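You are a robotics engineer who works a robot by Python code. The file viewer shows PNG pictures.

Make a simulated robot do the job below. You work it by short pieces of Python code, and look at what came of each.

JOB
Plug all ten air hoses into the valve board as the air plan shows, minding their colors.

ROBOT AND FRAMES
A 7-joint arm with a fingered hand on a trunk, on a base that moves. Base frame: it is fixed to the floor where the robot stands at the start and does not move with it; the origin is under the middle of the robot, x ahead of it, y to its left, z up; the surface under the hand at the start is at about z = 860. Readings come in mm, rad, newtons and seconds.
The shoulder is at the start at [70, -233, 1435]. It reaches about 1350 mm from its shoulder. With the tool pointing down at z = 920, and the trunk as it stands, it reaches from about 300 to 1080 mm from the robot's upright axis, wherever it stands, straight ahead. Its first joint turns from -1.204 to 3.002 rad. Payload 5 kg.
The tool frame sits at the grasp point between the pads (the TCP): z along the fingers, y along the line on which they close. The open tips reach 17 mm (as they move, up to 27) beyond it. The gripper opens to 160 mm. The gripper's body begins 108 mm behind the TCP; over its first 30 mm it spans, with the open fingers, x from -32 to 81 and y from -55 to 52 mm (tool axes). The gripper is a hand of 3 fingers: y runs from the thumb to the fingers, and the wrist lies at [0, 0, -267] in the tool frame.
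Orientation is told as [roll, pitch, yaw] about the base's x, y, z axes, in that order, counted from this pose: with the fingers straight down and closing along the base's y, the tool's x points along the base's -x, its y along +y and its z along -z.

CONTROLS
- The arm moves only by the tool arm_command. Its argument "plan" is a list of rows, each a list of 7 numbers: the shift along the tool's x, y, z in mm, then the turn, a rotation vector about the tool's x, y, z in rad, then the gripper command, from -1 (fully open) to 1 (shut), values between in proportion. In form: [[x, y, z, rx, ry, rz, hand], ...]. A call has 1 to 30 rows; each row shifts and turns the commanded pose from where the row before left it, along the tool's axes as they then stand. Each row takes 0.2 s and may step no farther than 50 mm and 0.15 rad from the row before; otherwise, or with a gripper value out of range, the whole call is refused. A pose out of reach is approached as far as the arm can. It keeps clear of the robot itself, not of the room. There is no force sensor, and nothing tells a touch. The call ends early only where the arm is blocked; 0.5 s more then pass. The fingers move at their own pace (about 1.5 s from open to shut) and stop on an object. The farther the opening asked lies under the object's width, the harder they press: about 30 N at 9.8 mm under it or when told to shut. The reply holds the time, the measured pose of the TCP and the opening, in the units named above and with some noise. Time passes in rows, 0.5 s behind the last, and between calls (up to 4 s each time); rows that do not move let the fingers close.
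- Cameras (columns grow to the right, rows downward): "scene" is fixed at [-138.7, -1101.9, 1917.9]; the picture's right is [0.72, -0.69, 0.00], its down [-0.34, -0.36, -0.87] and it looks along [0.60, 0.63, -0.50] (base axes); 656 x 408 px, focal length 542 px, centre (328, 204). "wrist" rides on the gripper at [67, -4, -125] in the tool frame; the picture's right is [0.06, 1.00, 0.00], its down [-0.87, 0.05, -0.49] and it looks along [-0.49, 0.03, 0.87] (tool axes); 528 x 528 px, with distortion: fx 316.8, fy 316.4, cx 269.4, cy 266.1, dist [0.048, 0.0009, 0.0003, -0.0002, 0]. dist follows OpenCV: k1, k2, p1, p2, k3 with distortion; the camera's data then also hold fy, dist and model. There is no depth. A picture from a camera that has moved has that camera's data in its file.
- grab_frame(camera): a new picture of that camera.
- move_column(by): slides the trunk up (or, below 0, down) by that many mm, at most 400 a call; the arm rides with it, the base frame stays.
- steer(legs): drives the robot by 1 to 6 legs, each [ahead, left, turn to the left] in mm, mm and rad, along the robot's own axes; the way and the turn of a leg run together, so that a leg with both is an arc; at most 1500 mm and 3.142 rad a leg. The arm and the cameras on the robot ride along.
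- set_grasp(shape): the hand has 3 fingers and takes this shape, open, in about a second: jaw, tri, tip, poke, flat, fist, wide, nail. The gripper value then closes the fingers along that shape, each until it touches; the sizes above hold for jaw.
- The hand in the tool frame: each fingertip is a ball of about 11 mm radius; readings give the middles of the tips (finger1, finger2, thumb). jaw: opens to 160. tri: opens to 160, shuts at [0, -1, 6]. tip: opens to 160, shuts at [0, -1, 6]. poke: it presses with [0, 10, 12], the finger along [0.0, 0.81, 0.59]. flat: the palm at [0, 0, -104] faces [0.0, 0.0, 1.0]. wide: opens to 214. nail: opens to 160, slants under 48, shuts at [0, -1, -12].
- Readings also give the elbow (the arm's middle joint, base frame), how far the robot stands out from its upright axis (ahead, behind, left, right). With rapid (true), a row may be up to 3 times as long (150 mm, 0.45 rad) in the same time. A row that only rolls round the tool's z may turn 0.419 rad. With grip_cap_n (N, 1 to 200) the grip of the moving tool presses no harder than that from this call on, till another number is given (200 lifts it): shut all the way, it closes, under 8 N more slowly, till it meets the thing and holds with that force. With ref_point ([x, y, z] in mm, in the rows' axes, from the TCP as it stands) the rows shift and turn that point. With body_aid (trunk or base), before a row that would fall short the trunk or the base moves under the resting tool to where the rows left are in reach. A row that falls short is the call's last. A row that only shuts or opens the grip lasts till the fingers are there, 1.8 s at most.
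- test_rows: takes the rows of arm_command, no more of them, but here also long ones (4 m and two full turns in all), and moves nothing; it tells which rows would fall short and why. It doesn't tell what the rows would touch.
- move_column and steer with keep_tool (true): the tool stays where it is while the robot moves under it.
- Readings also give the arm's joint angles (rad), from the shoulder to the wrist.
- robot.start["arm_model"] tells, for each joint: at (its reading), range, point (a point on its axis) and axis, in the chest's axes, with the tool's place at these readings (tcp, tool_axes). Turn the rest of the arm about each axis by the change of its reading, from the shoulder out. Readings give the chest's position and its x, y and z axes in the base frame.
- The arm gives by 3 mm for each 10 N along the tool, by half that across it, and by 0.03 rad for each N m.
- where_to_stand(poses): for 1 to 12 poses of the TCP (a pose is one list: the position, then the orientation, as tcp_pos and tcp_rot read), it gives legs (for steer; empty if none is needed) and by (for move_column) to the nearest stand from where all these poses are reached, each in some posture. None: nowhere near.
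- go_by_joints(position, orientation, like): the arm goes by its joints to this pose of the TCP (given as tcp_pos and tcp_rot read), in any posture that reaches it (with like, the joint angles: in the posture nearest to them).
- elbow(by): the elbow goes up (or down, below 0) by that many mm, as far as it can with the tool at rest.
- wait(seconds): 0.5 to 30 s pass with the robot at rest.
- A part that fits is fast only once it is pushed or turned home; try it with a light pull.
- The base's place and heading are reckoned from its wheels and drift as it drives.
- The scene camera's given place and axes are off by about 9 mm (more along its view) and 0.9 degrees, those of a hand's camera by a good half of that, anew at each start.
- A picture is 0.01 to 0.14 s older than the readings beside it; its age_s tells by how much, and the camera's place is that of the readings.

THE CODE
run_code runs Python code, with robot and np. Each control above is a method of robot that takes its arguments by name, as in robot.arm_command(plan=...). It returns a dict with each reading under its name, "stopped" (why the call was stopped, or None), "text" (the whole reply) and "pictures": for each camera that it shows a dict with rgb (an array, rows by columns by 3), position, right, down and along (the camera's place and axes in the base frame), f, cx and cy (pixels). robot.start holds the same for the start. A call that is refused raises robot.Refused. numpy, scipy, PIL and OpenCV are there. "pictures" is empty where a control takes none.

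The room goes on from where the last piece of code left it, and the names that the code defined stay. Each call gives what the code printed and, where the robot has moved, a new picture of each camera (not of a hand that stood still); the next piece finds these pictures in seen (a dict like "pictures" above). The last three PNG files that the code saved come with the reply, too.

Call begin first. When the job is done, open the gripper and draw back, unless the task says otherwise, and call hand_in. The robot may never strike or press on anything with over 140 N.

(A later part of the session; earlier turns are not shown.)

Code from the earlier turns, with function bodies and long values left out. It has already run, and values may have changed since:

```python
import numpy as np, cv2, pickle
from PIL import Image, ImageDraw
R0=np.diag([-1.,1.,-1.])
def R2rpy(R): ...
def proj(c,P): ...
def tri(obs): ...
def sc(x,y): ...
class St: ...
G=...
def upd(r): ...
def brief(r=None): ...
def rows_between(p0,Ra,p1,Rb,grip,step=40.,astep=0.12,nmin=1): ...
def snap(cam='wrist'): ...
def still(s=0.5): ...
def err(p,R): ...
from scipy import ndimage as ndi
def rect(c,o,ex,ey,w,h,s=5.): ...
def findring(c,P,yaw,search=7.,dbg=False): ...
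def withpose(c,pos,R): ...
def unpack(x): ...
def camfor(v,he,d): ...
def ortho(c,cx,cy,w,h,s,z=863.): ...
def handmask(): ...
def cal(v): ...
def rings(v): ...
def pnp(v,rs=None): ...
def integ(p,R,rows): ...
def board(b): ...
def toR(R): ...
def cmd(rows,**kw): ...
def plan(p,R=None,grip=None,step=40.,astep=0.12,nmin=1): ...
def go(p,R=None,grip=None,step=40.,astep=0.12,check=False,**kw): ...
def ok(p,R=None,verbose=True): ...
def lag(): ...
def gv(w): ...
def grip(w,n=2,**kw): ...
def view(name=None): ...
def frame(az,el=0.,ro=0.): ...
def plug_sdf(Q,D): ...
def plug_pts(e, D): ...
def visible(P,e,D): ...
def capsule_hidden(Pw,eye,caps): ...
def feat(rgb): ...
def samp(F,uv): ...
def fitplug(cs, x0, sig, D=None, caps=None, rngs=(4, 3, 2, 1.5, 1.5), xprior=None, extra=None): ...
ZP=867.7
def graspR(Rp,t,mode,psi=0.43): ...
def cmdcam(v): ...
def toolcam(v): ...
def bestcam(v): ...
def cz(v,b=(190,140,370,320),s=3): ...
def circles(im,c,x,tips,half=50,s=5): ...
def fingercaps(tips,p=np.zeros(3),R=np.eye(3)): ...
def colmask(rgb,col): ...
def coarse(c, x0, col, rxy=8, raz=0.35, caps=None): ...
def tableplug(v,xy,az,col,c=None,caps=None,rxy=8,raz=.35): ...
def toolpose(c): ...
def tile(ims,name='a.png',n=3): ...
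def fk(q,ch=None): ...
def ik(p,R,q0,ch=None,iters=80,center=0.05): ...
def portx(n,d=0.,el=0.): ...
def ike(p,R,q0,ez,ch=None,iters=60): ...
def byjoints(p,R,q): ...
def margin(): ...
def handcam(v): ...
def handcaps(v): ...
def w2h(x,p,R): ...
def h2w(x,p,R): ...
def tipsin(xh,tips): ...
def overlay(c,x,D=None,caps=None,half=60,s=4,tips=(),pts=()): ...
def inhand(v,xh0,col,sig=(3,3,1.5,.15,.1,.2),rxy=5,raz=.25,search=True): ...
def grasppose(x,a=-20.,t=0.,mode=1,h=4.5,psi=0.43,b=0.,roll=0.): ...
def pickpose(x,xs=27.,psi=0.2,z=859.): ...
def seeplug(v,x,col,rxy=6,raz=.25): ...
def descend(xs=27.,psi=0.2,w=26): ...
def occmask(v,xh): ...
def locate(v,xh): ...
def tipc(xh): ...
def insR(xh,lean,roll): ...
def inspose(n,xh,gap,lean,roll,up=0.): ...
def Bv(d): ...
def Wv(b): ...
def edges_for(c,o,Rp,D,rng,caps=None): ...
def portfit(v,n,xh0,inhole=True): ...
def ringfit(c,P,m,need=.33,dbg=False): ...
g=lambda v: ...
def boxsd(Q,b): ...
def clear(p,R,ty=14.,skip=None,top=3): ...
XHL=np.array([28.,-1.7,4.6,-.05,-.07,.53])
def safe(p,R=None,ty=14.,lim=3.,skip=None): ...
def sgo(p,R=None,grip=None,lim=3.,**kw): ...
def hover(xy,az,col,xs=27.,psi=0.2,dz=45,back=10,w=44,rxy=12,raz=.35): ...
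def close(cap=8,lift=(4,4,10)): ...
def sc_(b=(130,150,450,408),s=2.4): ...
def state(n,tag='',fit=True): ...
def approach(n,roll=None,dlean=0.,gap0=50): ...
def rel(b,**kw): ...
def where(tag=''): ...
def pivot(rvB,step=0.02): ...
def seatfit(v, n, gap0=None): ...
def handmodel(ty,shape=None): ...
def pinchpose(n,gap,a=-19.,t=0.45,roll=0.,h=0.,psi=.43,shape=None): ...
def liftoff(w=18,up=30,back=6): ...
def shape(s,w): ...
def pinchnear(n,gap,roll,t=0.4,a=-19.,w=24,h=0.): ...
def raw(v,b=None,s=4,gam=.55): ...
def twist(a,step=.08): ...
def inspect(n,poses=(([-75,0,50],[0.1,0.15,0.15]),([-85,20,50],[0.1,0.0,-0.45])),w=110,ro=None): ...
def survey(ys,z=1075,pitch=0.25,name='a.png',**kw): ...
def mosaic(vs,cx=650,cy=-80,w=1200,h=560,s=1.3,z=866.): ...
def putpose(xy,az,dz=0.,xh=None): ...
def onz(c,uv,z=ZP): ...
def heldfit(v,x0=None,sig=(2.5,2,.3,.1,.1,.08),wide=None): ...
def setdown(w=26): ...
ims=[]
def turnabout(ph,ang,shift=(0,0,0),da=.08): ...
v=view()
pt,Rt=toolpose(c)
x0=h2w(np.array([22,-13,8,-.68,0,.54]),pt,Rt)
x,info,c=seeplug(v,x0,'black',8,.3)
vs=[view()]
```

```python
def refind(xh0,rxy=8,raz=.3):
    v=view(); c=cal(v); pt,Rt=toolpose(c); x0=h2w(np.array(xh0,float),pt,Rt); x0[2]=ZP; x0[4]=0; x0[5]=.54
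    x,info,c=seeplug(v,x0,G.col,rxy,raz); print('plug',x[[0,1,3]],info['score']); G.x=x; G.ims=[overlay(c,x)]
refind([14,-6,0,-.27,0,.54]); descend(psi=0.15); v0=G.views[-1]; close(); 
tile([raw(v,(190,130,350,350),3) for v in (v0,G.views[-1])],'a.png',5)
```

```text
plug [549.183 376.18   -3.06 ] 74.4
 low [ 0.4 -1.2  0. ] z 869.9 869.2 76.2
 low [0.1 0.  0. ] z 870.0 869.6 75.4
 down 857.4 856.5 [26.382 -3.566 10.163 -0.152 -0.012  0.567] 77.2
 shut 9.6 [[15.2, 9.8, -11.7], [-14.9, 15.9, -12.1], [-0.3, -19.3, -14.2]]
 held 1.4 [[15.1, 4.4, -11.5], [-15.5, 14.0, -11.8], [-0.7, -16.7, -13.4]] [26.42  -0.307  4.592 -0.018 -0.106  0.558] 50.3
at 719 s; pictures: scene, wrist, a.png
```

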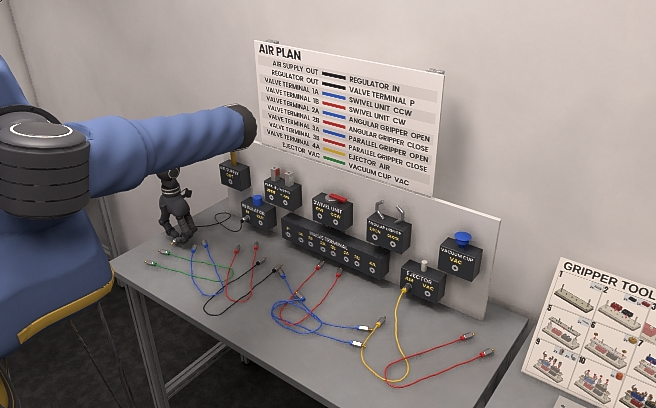

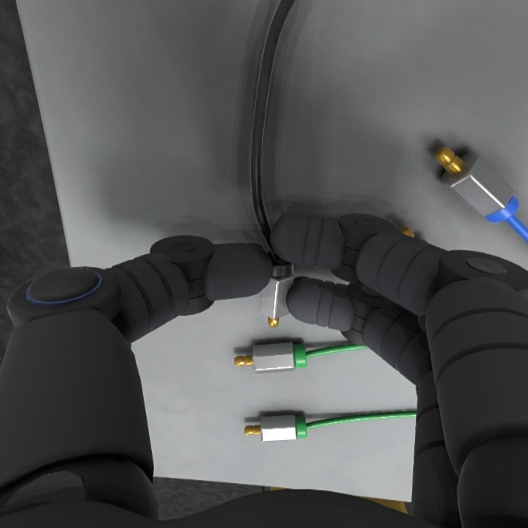

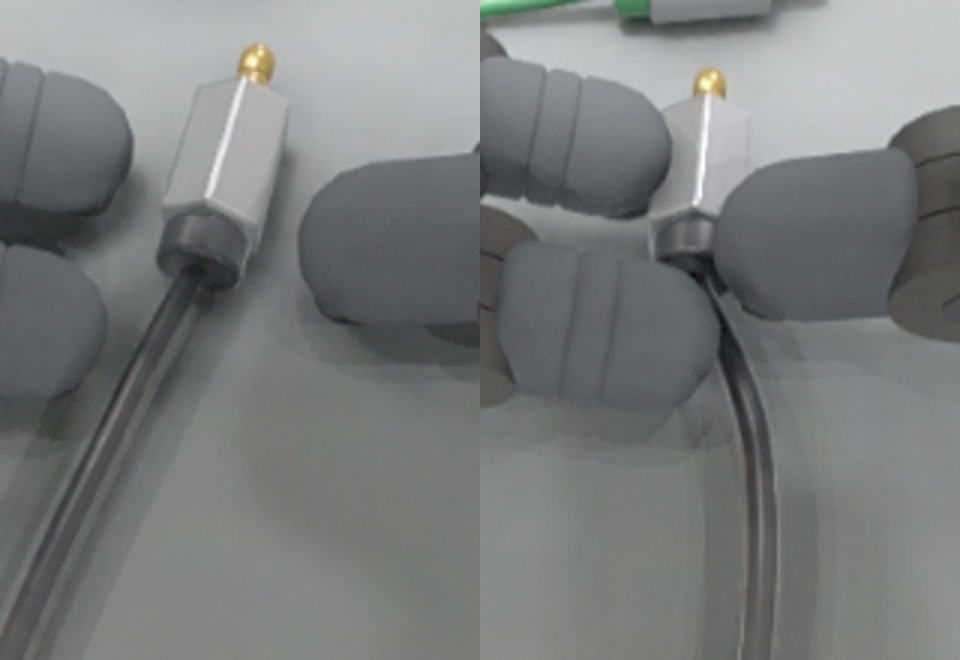

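```python
def firm(cap=25):
    grip(0,5,grip_cap_n=cap); still(2); v=view(); xh,info,im=heldfit(v,G.xh); G.xh=xh; G.ims=[im]; print('firm',xh.round(2),info['score'],G.r['fingertips'])
firm()
sgo(G.pc+[0,0,40],step=10)
sgo([600,385,960],[0,0,1.7],step=8,astep=.1)
p,R=inspose('SUP',G.xh,100,-G.xh[4],0.2); p[2]=1010
sgo(p,R,step=8,astep=.1); still(); v=view(); xh,info,im=heldfit(v,G.xh); print(xh,info['score'],G.r['fingertips'],margin()); G.xh=xh; G.ims.append(im)
for ro in (.3,.35,.4,.5):
    p,R=inspose('SUP',G.xh,-12.2,-G.xh[4],ro); print(ro,clear(p,R),ik(p,R,G.r['joint angles'])[1:3])
tile(G.ims)
```

```text
firm [26.07 -0.86  4.6  -0.04 -0.1   0.52] 46.1 [[15.2, 2.2, -12.1], [-14.9, 14.3, -11.7], [-0.1, -14.5, -13.6]]
[26.503 -1.523  4.606 -0.023 -0.158  0.491] 44.9 [[15.2, 2.2, -12.1], [-14.9, 14.3, -11.7], [-0.1, -14.5, -13.6]] q[ 1.38 -0.03 -1.68  1.58 -1.25 -0.27  1.37] m=0.22(j5) elbow [ 617. -178. 1414.]
0.3 [(2.2, 'ff0', 'sup'), (3.6, 'ff1', 'sup'), (9.5, 'ff2', 'sup')] (0.001499257309575005, 0.38581249877112245)
0.35 [(2.2, 'ff0', 'sup'), (3.6, 'ff1', 'sup'), (10.6, 'ff2', 'sup')] (0.001242187794431205, 0.41705597801460864)
0.4 [(2.2, 'ff0', 'sup'), (3.6, 'ff1', 'sup'), (11.7, 'ff2', 'sup')] (0.0010304753702159413, 0.44671532802617975)
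0.5 [(2.2, 'ff0', 'sup'), (3.6, 'ff1', 'sup'), (14.0, 'ff2', 'sup')] (0.0007081894285933348, 0.5007384243440924)
at 732 s; pictures: scene, wrist, a.png
```

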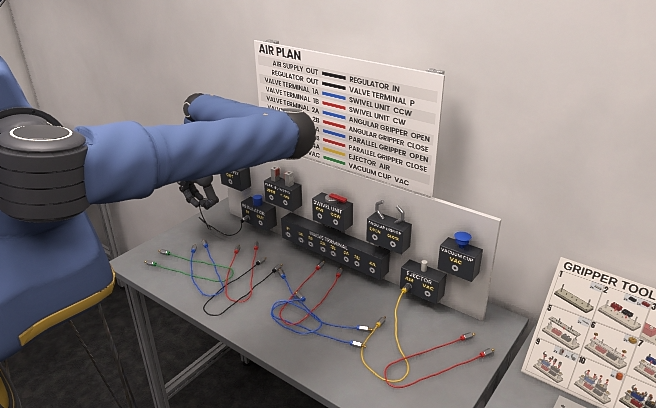

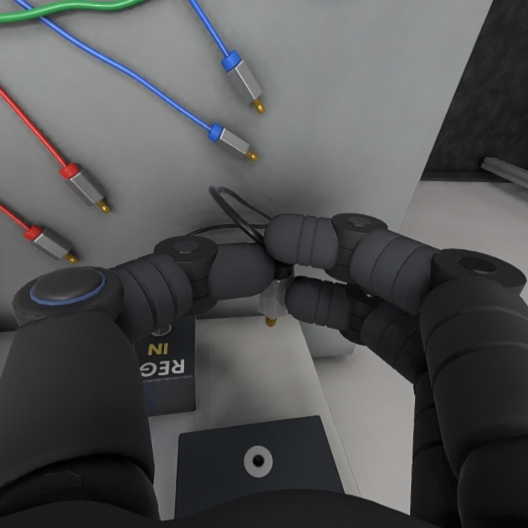

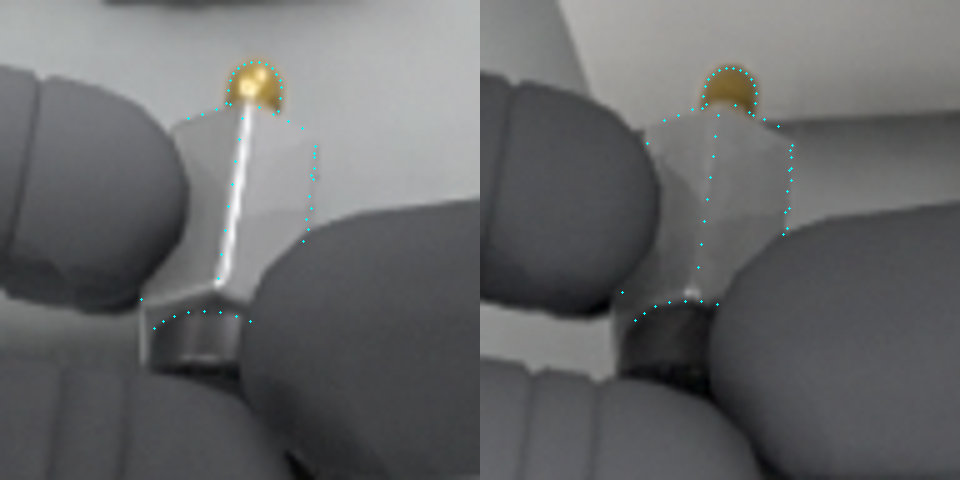

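```python
e=approach('SUP',0.35); print(G.xh); tile(G.ims)
```

```text
far tip [-50.    1.7   2.4] az/el -0.009 -0.001 xh [26.41 -1.48  4.6  -0.03 -0.15  0.51] 44.3 ['SUP'] lag [0.  1.8 2.4]
near tip [-14.6   1.1   3. ] az/el 0.001 0.011 xh [26.58 -1.42  4.61 -0.03 -0.15  0.5 ] 40.5 ['SUP', 'ROUT'] lag [0.2 1.  2.8]
fine tip [-5.   0.2  0.2] az/el -0.005 0.002 xh [26.31 -1.42  4.6  -0.04 -0.15  0.53] 43.1 ['SUP', 'ROUT'] lag [0.5 1.3 3.2]
q[ 1.36  0.03 -1.63  1.45 -1.09 -0.24  1.18] m=0.37(j5) elbow [ 621. -210. 1414.] [(2.8, 'ff0', 'sup'), (4.3, 'ff1', 'sup'), (9.8, 'ff2', 'sup')]
[26.492 -1.449  4.606 -0.03  -0.15   0.507]
at 737 s; pictures: scene, wrist, a.png
```

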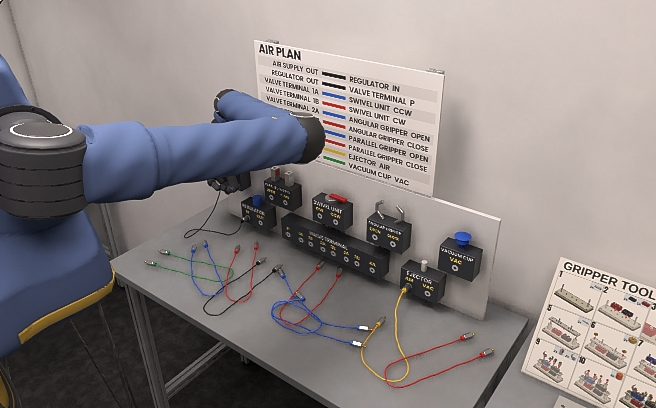

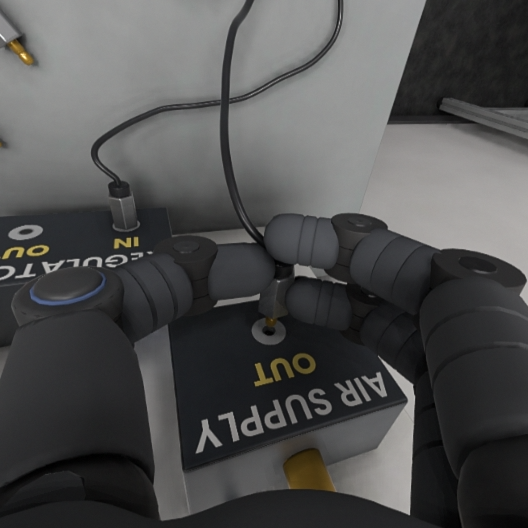

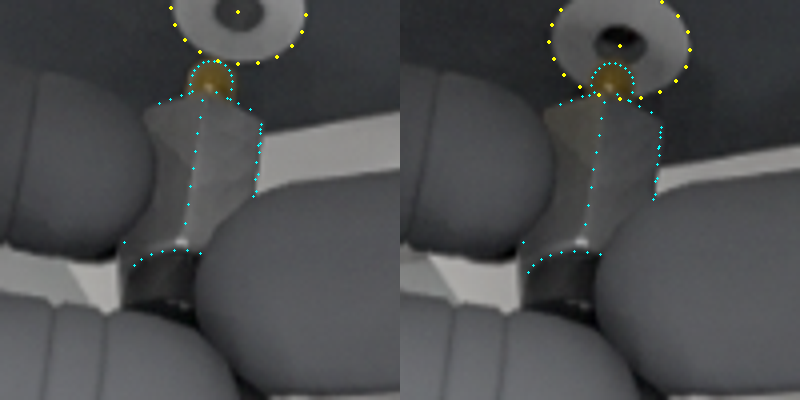

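```python
G.ims=[]; where('0'); G.lag0=G.lag.copy()
for d in (6,4,4,4):
    rel([d,0,0],step=3); still(); where('+%d'%d)
    if G.lag[0]-G.lag0[0]<-3.5: break
tile(G.ims,'a.png',5)
```

```text
0 port in hand [43.2 -2.2  1.8] lag [0.5 1.3 3.2] rot [-2. -4.  0.] ['SUP', 'ROUT'] [2.2, 13.6, -14.5]
+6 port in hand [38.  -1.7  2.6] lag [-0.2  1.   3. ] rot [-1. -4. -3.] ['SUP', 'ROUT'] [2.2, 13.6, -14.5]
+4 port in hand [35.  -1.8  3.2] lag [-1.1  1.1  3. ] rot [-2. -4. -1.] ['ROUT'] [2.2, 13.6, -14.5]
+4 port in hand [33.9 -2.   3.1] lag [-4.   1.2  3.2] rot [-2. -4. -1.] ['ROUT'] [2.2, 13.6, -14.5]
at 740 s; pictures: scene, wrist, a.png
```

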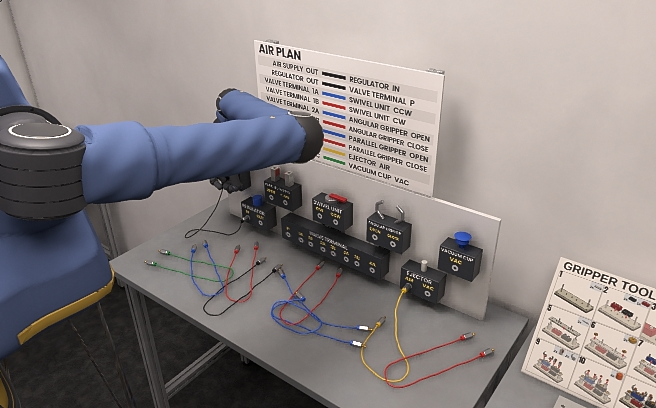

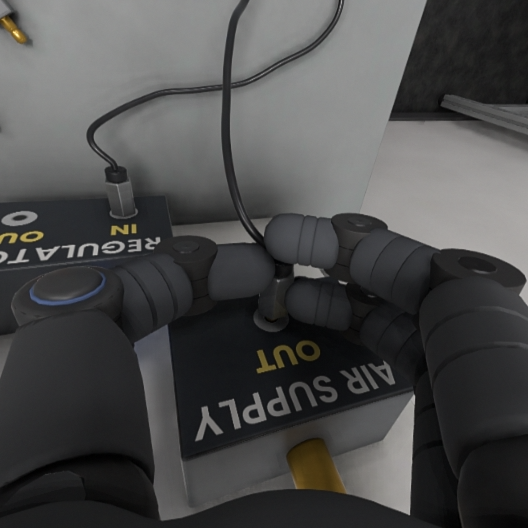

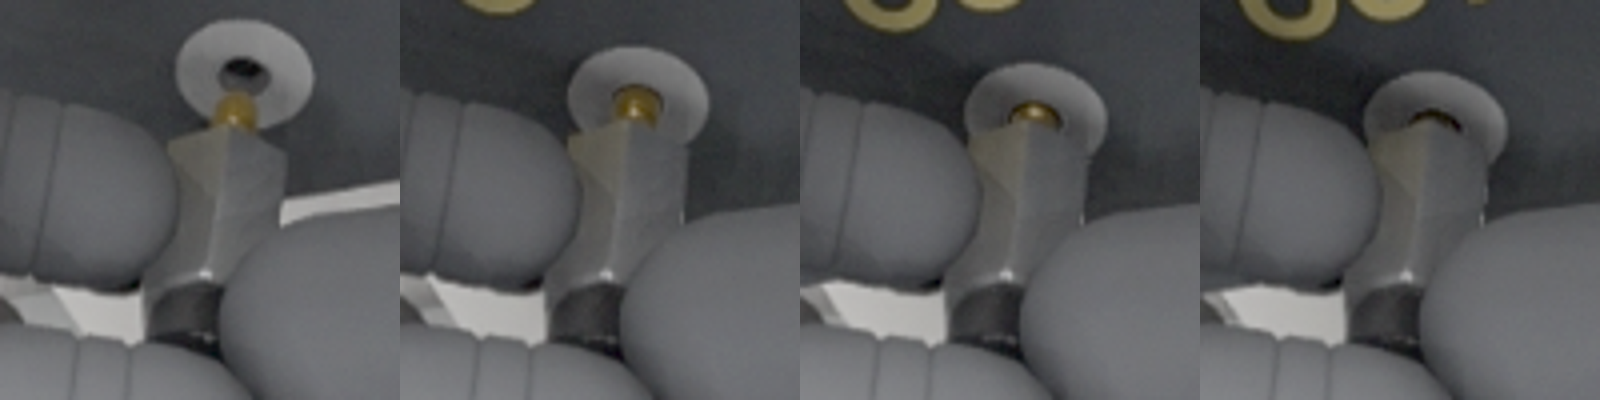

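```python
def twist(a,step=.05): return pivot([a,0,0],step)
G.ims=[]
for tag,rv in (('p+.04',[0,.04,0]),('tw+',[.15,0,0]),('tw-',[-.15,0,0]),('p+.04',[0,.04,0])):
    pivot(rv,.03); still(); where(tag)
tile(G.ims,'a.png',5)
```

```text
p+.04 port in hand [32.8 -1.9  3.2] lag [-3.   1.1  3.3] rot [-1. -7.  3.] ['ROUT'] [2.1, 13.6, -14.5]
tw+ port in hand [31.7 -2.3  3.3] lag [-1.9  1.4  3.6] rot [ 2. -6.  4.] [] [2.1, 13.4, -14.5]
tw- port in hand [32.  -1.6  3.3] lag [-2.1  0.7  3.2] rot [ 3. -3.  3.] ['ROUT'] [2.1, 13.0, -14.5]
p+.04 port in hand [31.3 -1.4  3.7] lag [-1.4  0.8  2.8] rot [ 3. -6. -0.] ['SUP', 'ROUT'] [2.7, 14.2, -14.5]
at 746 s; pictures: scene, wrist, a.png
```

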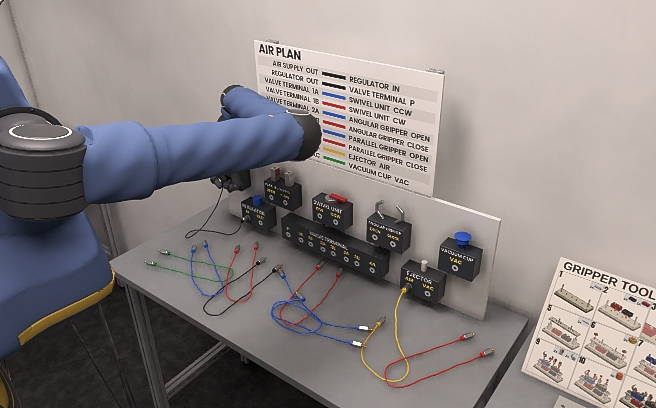

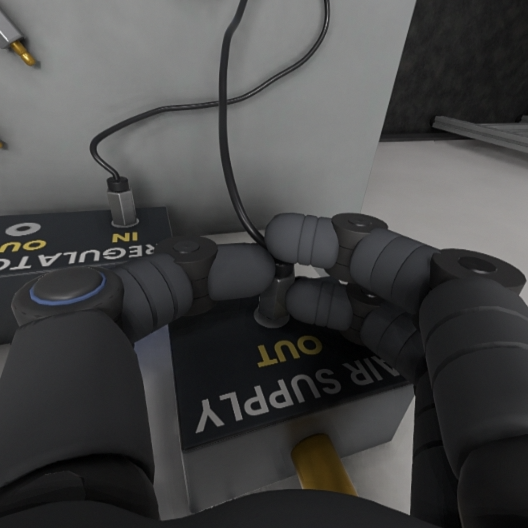

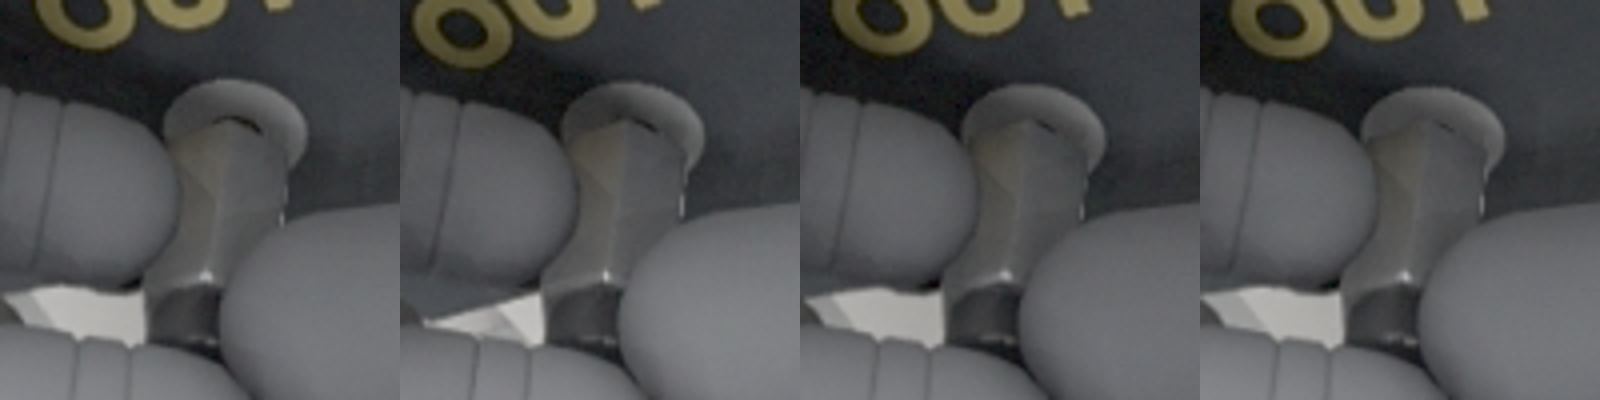

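```python
G.ims=[]
for k in range(4):
    net=G.lag[0]-G.lag0[0]; rel([max(0,4.5+net),0,0],step=2); still(); where('push')
    if G.ph[0]<26.9: break
    twist(.15); twist(-.15); still(); where('tw')
    if G.ph[0]<26.9: break
tile(G.ims,'a.png',4)
```

```text
push port in hand [29.1 -0.9  3.8] lag [-1.9  0.4  2.7] rot [ 2. -6.  2.] ['ROUT'] [2.7, 14.2, -14.5]
tw port in hand [28.3 -1.3  3.9] lag [-1.   0.8  2.8] rot [-2. -3. -3.] ['SUP', 'ROUT'] [1.7, 13.0, -14.5]
push port in hand [27.9 -1.6  3.9] lag [-3.6  1.1  2.8] rot [-2. -3. -1.] ['ROUT'] [1.7, 13.0, -14.5]
tw port in hand [27.5 -1.2  4.5] lag [-3.2  0.9  2.3] rot [5. 3. 1.] ['ROUT'] [1.7, 12.6, -14.5]
push port in hand [27.5 -1.2  4.5] lag [-4.   0.8  2.3] rot [5. 3. 1.] ['ROUT'] [1.7, 12.6, -14.5]
tw port in hand [27.3 -1.4  3.8] lag [-3.9  0.8  2.8] rot [-0. -1.  5.] ['ROUT'] [1.3, 13.0, -14.5]
push port in hand [27.3 -1.4  3.8] lag [-4.   0.8  2.8] rot [-2. -1.  5.] ['ROUT'] [1.3, 13.3, -14.5]
tw port in hand [27.7 -1.8  3.5] lag [-4.4  1.2  3. ] rot [ 5. -4.  3.] ['ROUT'] [1.3, 13.3, -14.5]
at 759 s; pictures: scene, wrist, a.png
```

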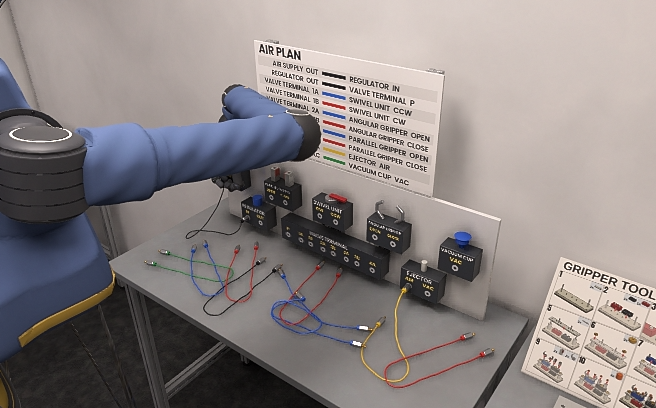

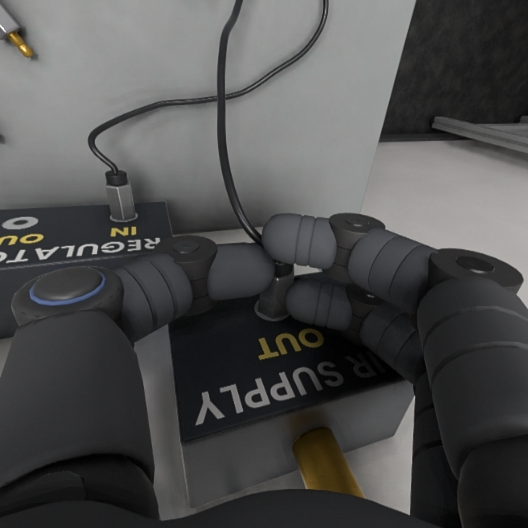

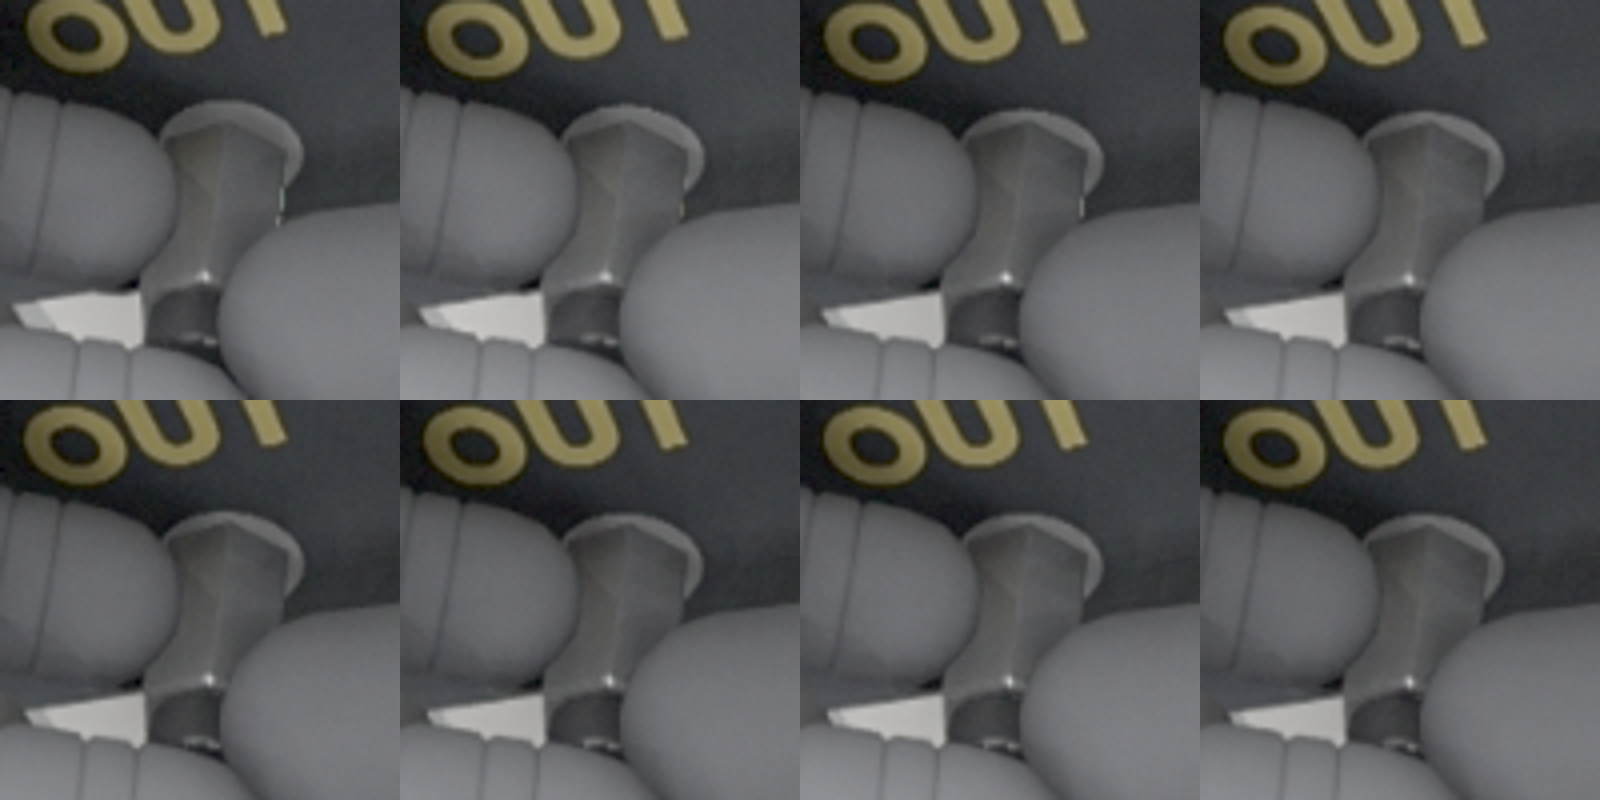

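```python
def pulltest(net=2.5):
    x0=G.ph[0]; rel([G.lag[0]-G.lag0[0]-net,0,0],step=3); still(); where('pull'); d=G.ph[0]-x0
    rel([net+3,0,0],step=3); still(); where('back'); rel([G.lag[0]-G.lag0[0],0,0],step=3); return d
G.ims=[]; pulltest(); ims=G.ims+[raw(G.views[127])]
grip(20,4); go(G.pc-G.Rc[:,2]*30-6*G.n,step=8); rel([-40,0,0])
G.done['SUP']='black'
x=inspect('SUP',poses=(([-75,-10,50],[0.25,0.15,0.15]),([-85,-30,50],[0.25,0.0,0.7])))
tile([np.array(Image.fromarray(i).resize((400,400))) for i in ims+G.ims],'a.png',5)
```

```text
pull port in hand [27.8 -1.5  3.2] lag [2.9 0.9 3.2] rot [ 2. -6. -1.] ['ROUT'] [1.3, 13.3, -14.5]
back port in hand [27.6 -1.4  3.6] lag [-2.4  0.9  2.8] rot [ 4. -1.  5.] ['ROUT'] [1.3, 13.3, -14.5]
inspect SUP sh [-0.12  0.18  0.03] az -0.020 el -0.004 ro 0.92 133.1
at 771 s; pictures: scene, wrist, a.png
```

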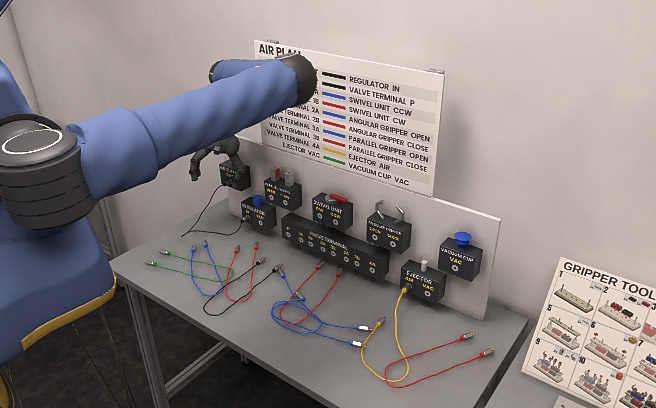

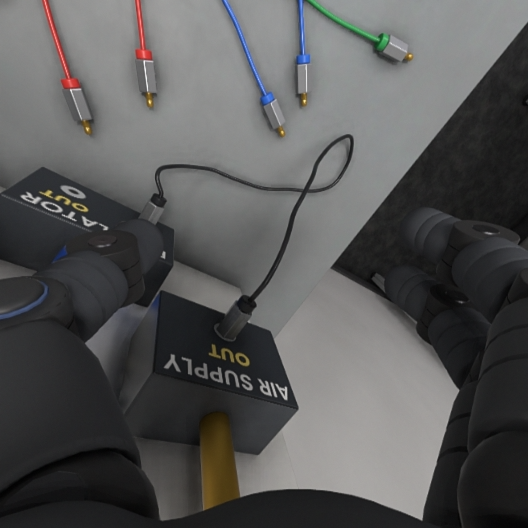

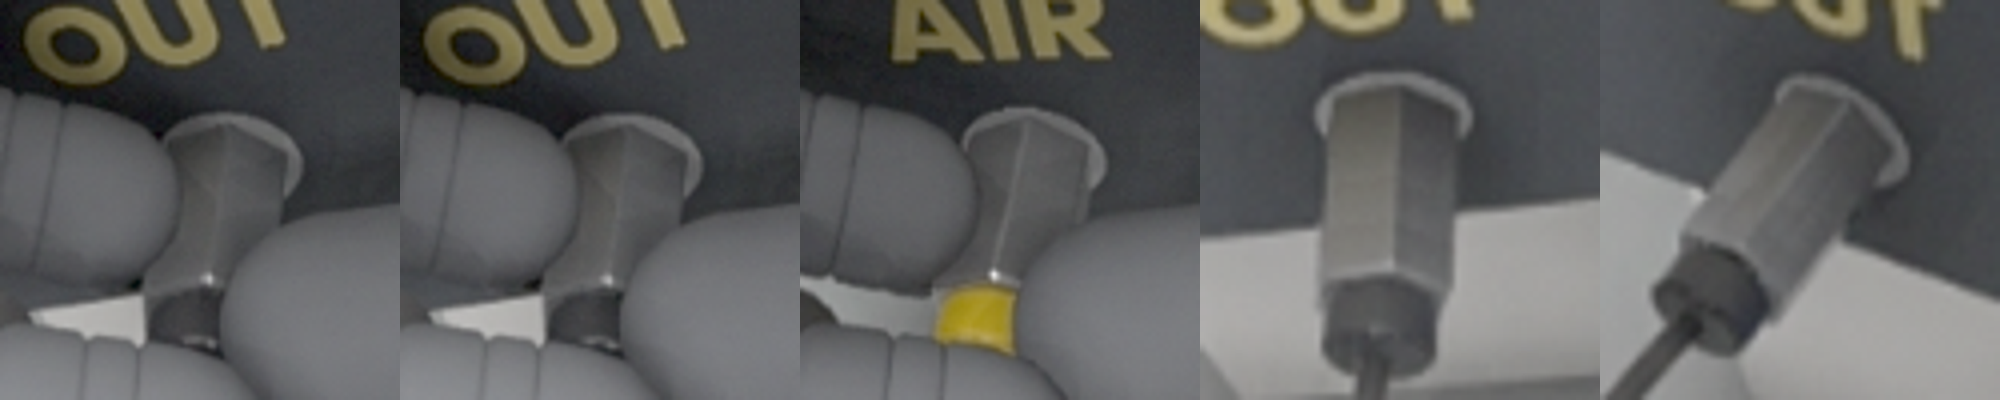

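```python
sgo(G.pc+Wv([-90,-40,0]),[0.15,0.15,0.15])
vs=survey([300,130,-40,-200],z=1040,pitch=0.1,cx=640,cy=60,w=800,h=460,s=2.2)
```

```text
at 781 s; pictures: scene, wrist, a.png
```

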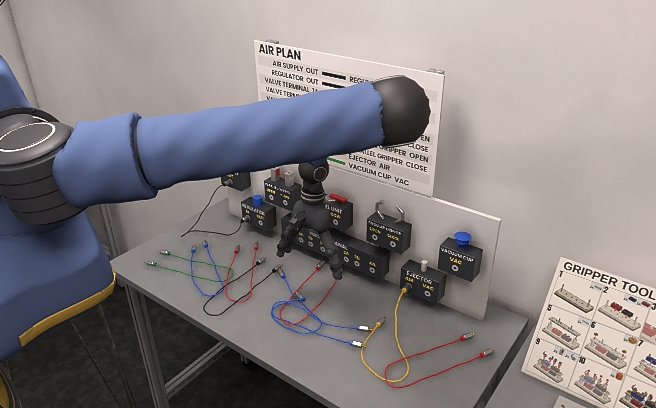

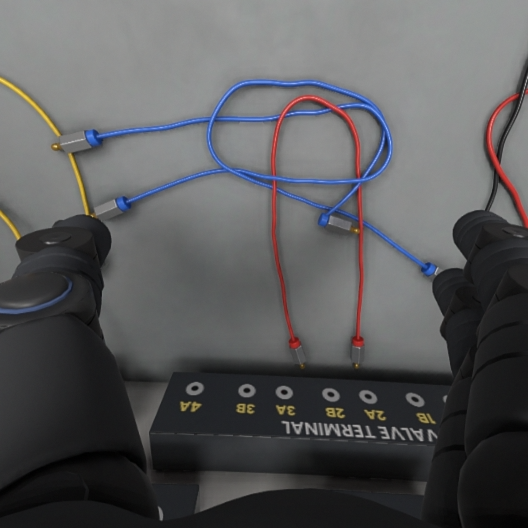

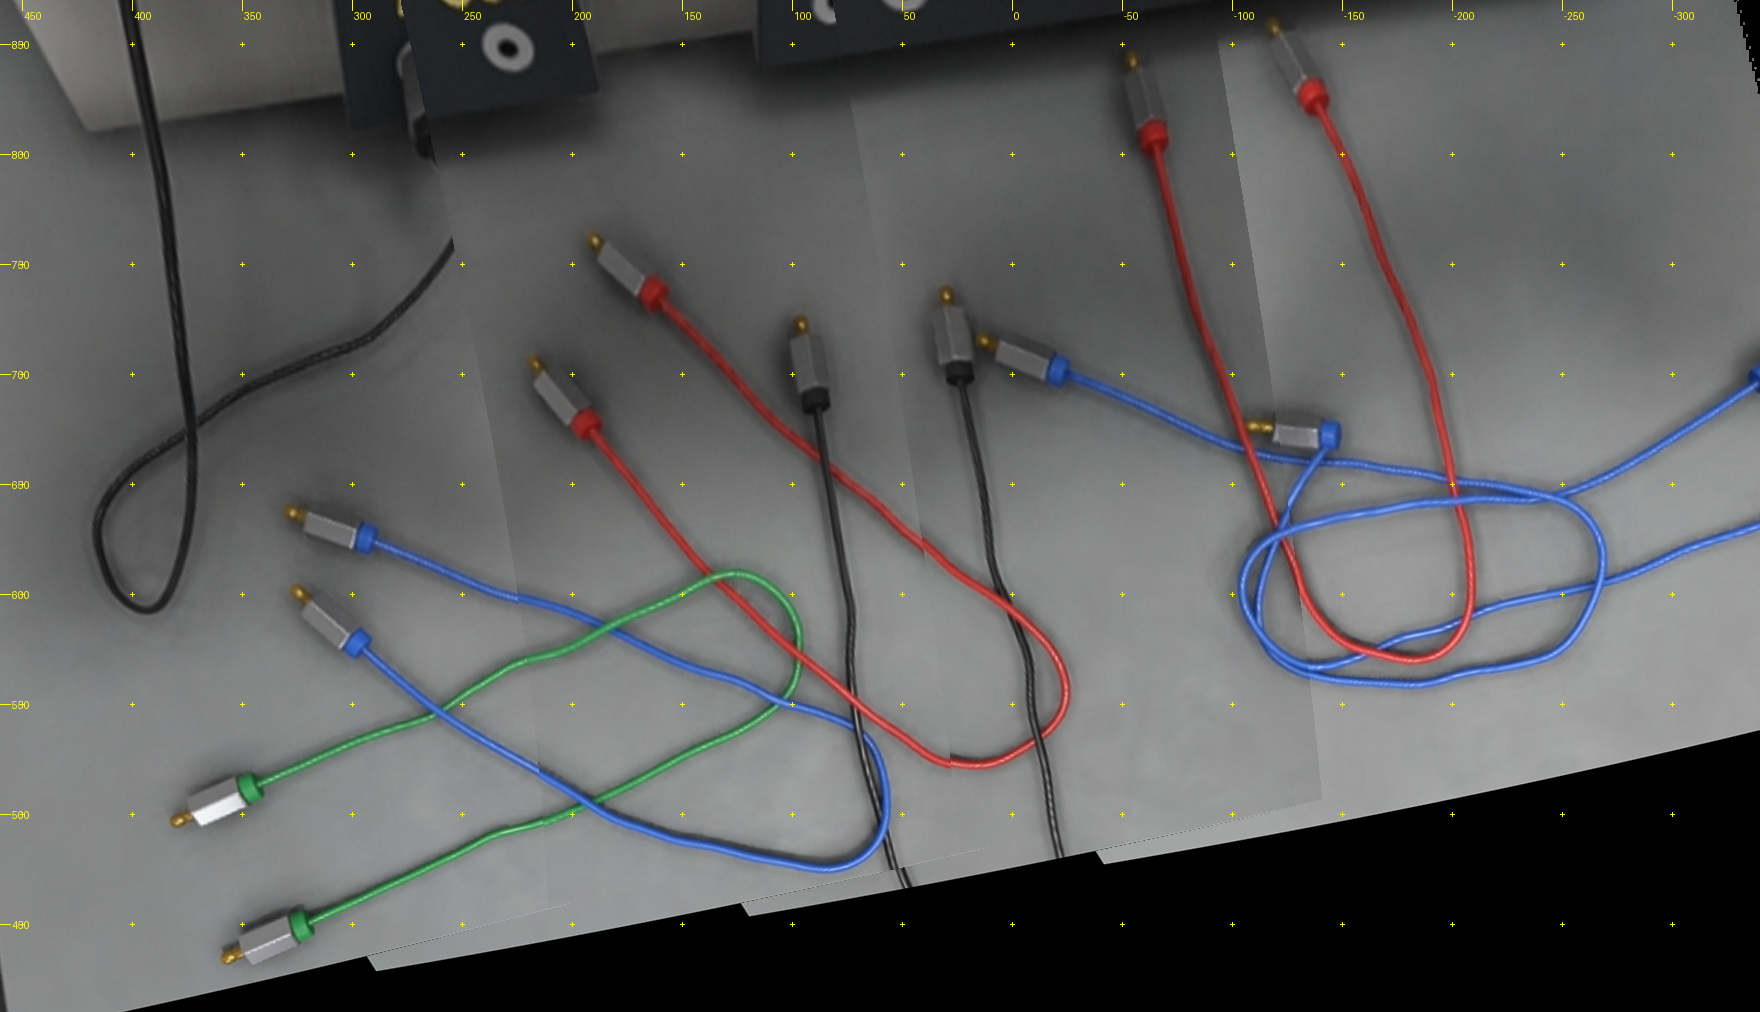

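```python
src='''
def hoseang(c,x,col):
    M=cv2.GaussianBlur(colmask(c['rgb'],col),(0,0),1.); C=x[:3]-30.7*frame(x[3])[:,0]; r=np.arange(9,30,1.5); best=(-1,0)
    for b in np.arange(-2,2.01,.03):
        d=-frame(x[3]-b)[:,0]; P=C+r[:,None]*d; P[:,2]=ZP-r*.09; uv=proj(c,P)
        s=ndi.map_coordinates(M,[uv[:,1],uv[:,0]],order=1).mean()
        if s>best[0]: best=(s,b)
    return round(best[1],2),round(float(best[0]),2)
def prep(dxy=(0,0),ang=0.,xs=15,w=24):
    descend(xs=xs,psi=0.,w=w); grip(10,3,grip_cap_n=5)
    turnabout([xs-30,0],ang,(dxy[0],dxy[1],1.)); grip(26,3); go(G.pc+[0,0,20],step=8); still()
    refind([xs,-2,0,-.08,0,.54]); print('hose',hoseang(cal(G.views[-1]),G.x,G.col))
def heldfit(v,x0=None,sig=(2.5,2,.3,.1,.035,.08),wide=None):
    hc=handcam(v); hc['gain']=1.5; wide=(x0 is None) if wide is None else wide; x0=XHL if x0 is None else x0; best=None
    if wide: starts=[np.r_[8+20*np.cos(a)+dx,-.5+20*np.sin(a),4.6,a,-.04,.53] for a in (-.03,-.2,-.4) for dx in (-1.5,1.5)]
    else: starts=[x0+[dx,0,0,0,0,0] for dx in (0,-2,2)]
    for s in starts:
        x,info=fitplug([hc],s,sig,caps=handcaps(v),rngs=(3,2.5,2,1.5,1.5),xprior=np.r_[(s if wide else x0)[:2],4.3,s[3],-.04,.53])
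        if best is None or info['score']>best[1]['score']: best=(x,info)
    x,info=best
    return x,info,np.ascontiguousarray(np.rot90(overlay(hc,x,caps=handcaps(v),half=48,s=5),2))
def show(ims,name='a.png',h=400,n=5):
    ims=[np.array(Image.fromarray(i).resize((h,h))) for i in ims]; tile(ims,name,n)
'''
open('lib30.py','w').write(src); exec(src)
for i in (107,126): print(heldfit(G.views[i])[0])
k=[i for i,v in enumerate(G.views) if abs(v['p'][2]-1036)<10 and v['tips'][2][1]>-16]; 
for i in k[:3]: print(i,heldfit(G.views[i])[0])
x,info=hover((714,94),0.18,'black'); print(hoseang(cal(G.views[-1]),x,'black'))
show(G.ims)
```

```text
[29.207 -1.602  4.317 -0.091  0.001  0.421]
[27.975 -1.662  4.333 -0.092 -0.04   0.46 ]
137 [27.683 -0.892  4.255 -0.024 -0.063  0.466]
268 [26.639 -1.385  4.232 -0.044 -0.134  0.522]
269 [26.841 -1.328  4.242 -0.04  -0.125  0.52 ]
hover [714.305  92.843   0.18 ] 70.6 1.78 q[ 1.52  0.14 -2.08  1.64 -1.06 -0.09  1.11] m=0.40(j5) elbow [ 629. -281. 1480.] []
(np.float64(-0.05), 0.38)
at 787 s; pictures: scene, wrist, a.png
```

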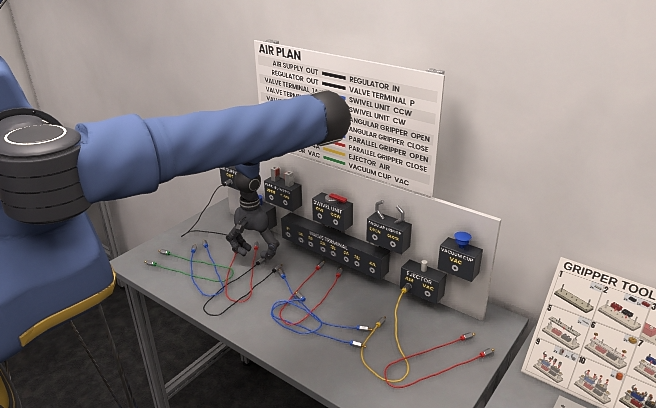

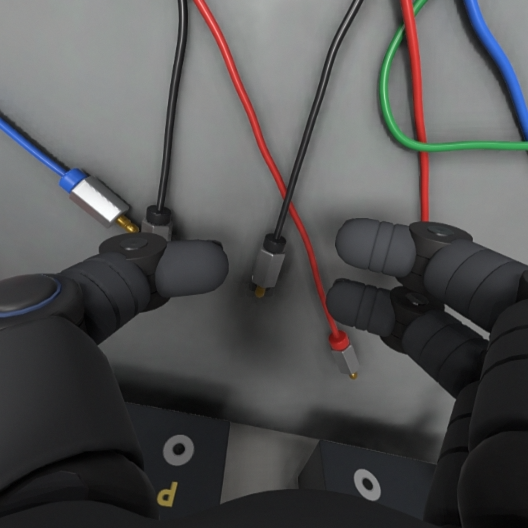

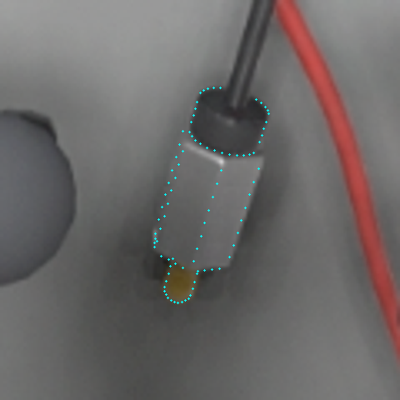

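```python
prep((32,-3),0.3,xs=11,w=22); v0=G.views[-1]
print(clear(*pickpose(G.x,27.5,.15),24))
descend(xs=27.5,psi=.15); v1=G.views[-1]; close(); v2=G.views[-1]
tile([raw(v,(170,130,380,350),2) for v in (v0,v1,v2)],'a.png',5)
```

```text
low [0.1 0.4 0. ] z 869.1 869.4 67.8
 down 861.6 857.0 [11.729 -0.575  6.278  0.003 -0.007  0.469] 78.2
plug [740.245  97.088   0.265] 76.8
hose (np.float64(-0.08), 0.25)
[]
 low [1.  0.8 0. ] z 870.7 869.1 71.4
 low [-0.4 -0.2  0. ] z 869.6 869.2 67.0
 down 859.4 856.9 [26.953 -4.053  7.738 -0.152 -0.017  0.373] 63.3
 shut 10.5 [[15.2, 11.9, -11.7], [-15.4, 21.2, -12.9], [0.1, -15.0, -13.9]]
 held 6.6 [[14.3, 10.6, -11.8], [-16.4, 19.0, -11.5], [-0.2, -11.4, -14.7]] [29.235 -0.439  4.315  0.045 -0.047  0.539] 23.9
at 808 s; pictures: scene, wrist, a.png
```

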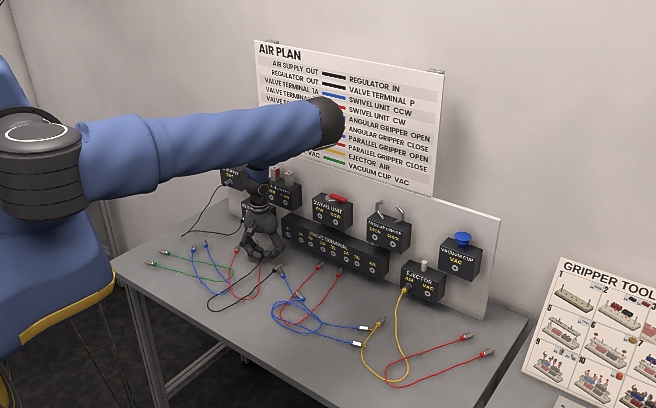

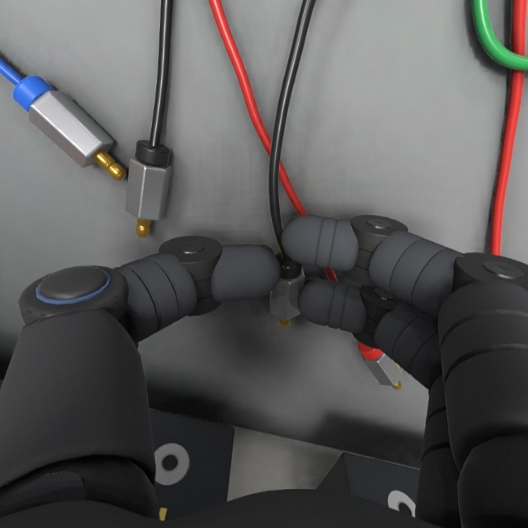

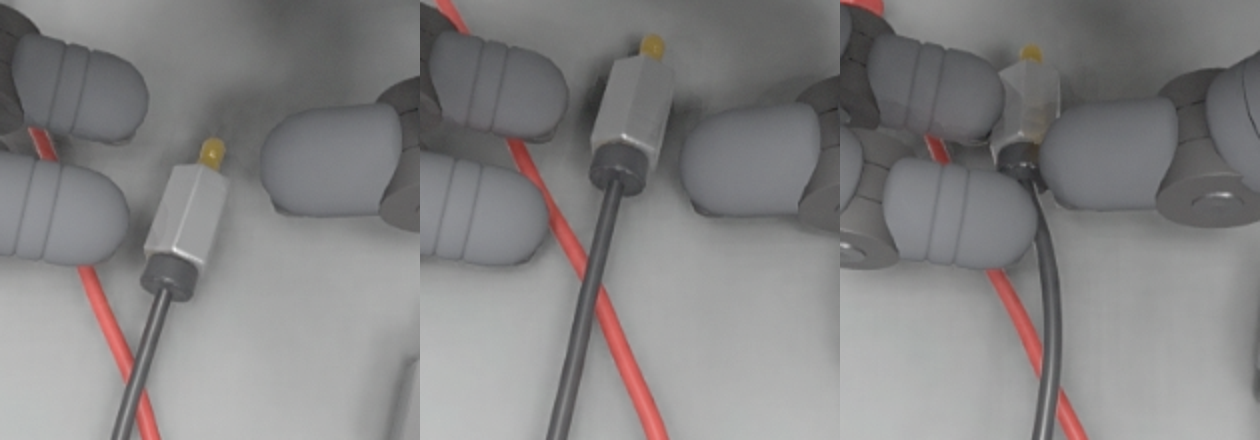

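```python
src='''
def heldfit(v,x0=None,sig=(2.5,2,.3,.1,.035,.08),wide=None):
    hc=handcam(v); hc['gain']=1.5; wide=(x0 is None) if wide is None else wide; x0=XHL if x0 is None else x0; best=None
    ym=(v['tips'][1][1]+v['tips'][2][1])/2
    if wide: starts=[np.r_[8+20*np.cos(a)+dx,ym+20*np.sin(a),4.6,a,-.04,.53] for a in (-.03,-.2,-.4) for dx in (-1.5,1.5)]
    else: starts=[x0+[dx,0,0,0,0,0] for dx in (0,-2,2)]
    for s in starts:
        x,info=fitplug([hc],s,sig,caps=handcaps(v),rngs=(3,2.5,2,1.5,1.5),xprior=np.r_[(s if wide else x0)[:2],4.3,s[3],-.04,.53])
        if best is None or info['score']>best[1]['score']: best=(x,info)
    x,info=best
    return x,info,np.ascontiguousarray(np.rot90(overlay(hc,x,caps=handcaps(v),half=48,s=5),2))
def firm(cap=25):
    grip(0,5,grip_cap_n=cap); still(2); v=view(); xh,info,im=heldfit(v); G.xh=xh; G.ims=[im]; print('firm',xh.round(2),info['score'],G.r['fingertips'])
'''
open('lib31.py','w').write(src); exec(src)
xh,info,im0=heldfit(G.views[-1]); print(xh,info['score'])
firm(); show([im0]+G.ims)
```

```text
[26.724  4.641  4.255  0.045 -0.134  0.508] 45.1
firm [27.35  4.49  4.27 -0.   -0.09  0.52] 39.3 [[14.8, 5.1, -12.9], [-16.4, 19.0, -11.5], [0.1, -9.5, -13.9]]
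at 811 s; pictures: scene, wrist, a.png
```

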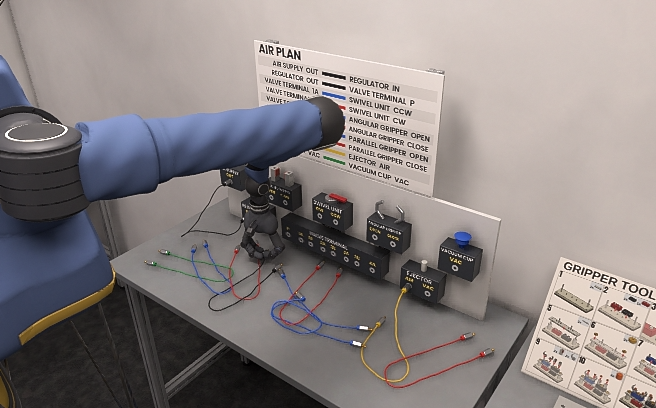

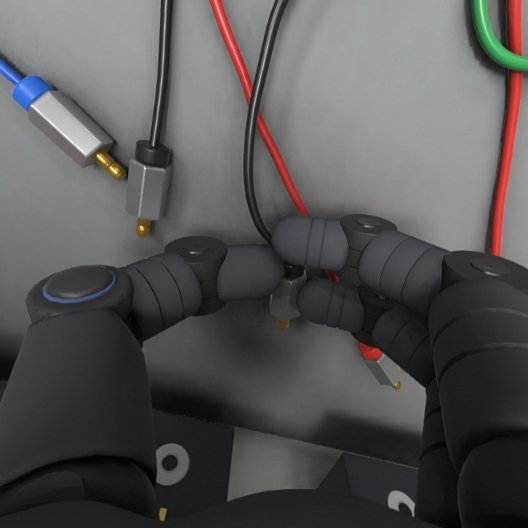

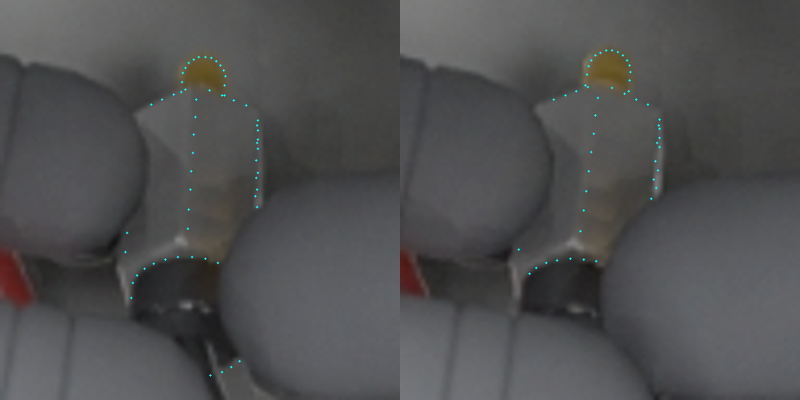

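```python
for ro in (.3,.4,.47,.55):
    p,R=inspose('P',G.xh,-12.2,-G.xh[4],ro); print(ro,clear(p,R))
sgo(G.pc+[0,0,35]-15*G.n,step=10)
e=approach('P',0.45,dlean=-0.02); print(G.xh); tile(G.ims)
```

```text
0.3 [(2.4, 'ff0', 'term'), (2.5, 'ff1', 'term'), (6.1, 'ff2', 'pg')]
0.4 [(2.4, 'ff0', 'term'), (2.5, 'ff1', 'term'), (6.1, 'ff2', 'pg')]
0.47 [(2.4, 'ff0', 'term'), (2.5, 'ff1', 'term'), (6.1, 'ff2', 'pg')]
0.55 [(2.4, 'ff0', 'term'), (2.5, 'ff1', 'term'), (4.5, 'box', 'sw')]
far tip [-50.2   1.5   1.1] az/el 0.002 -0.026 xh [27.58  4.64  4.27 -0.01 -0.1   0.54] 44.6 ['P', 'A1'] lag [-0.4  1.5  1.1]
near tip [-14.9   0.7   1.1] az/el 0.003 -0.017 xh [27.68  4.7   4.26 -0.02 -0.1   0.54] 43.4 ['P', 'A1'] lag [0.  0.8 1. ]
fine tip [-4.5  0.   0.3] az/el -0.002 -0.013 xh [27.7   4.69  4.26 -0.02 -0.09  0.55] 44.0 ['P', 'A1'] lag [0.5 0.9 1.3]
q[ 1.41  0.4  -1.95  1.56 -0.7   0.03  0.98] m=0.61(j3) elbow [ 592. -424. 1427.] [(2.9, 'ff0', 'term'), (3.0, 'ff1', 'term'), (5.6, 'ff2', 'pg')]
[27.631  4.668  4.264 -0.014 -0.099  0.539]
at 818 s; pictures: scene, wrist, a.png
```

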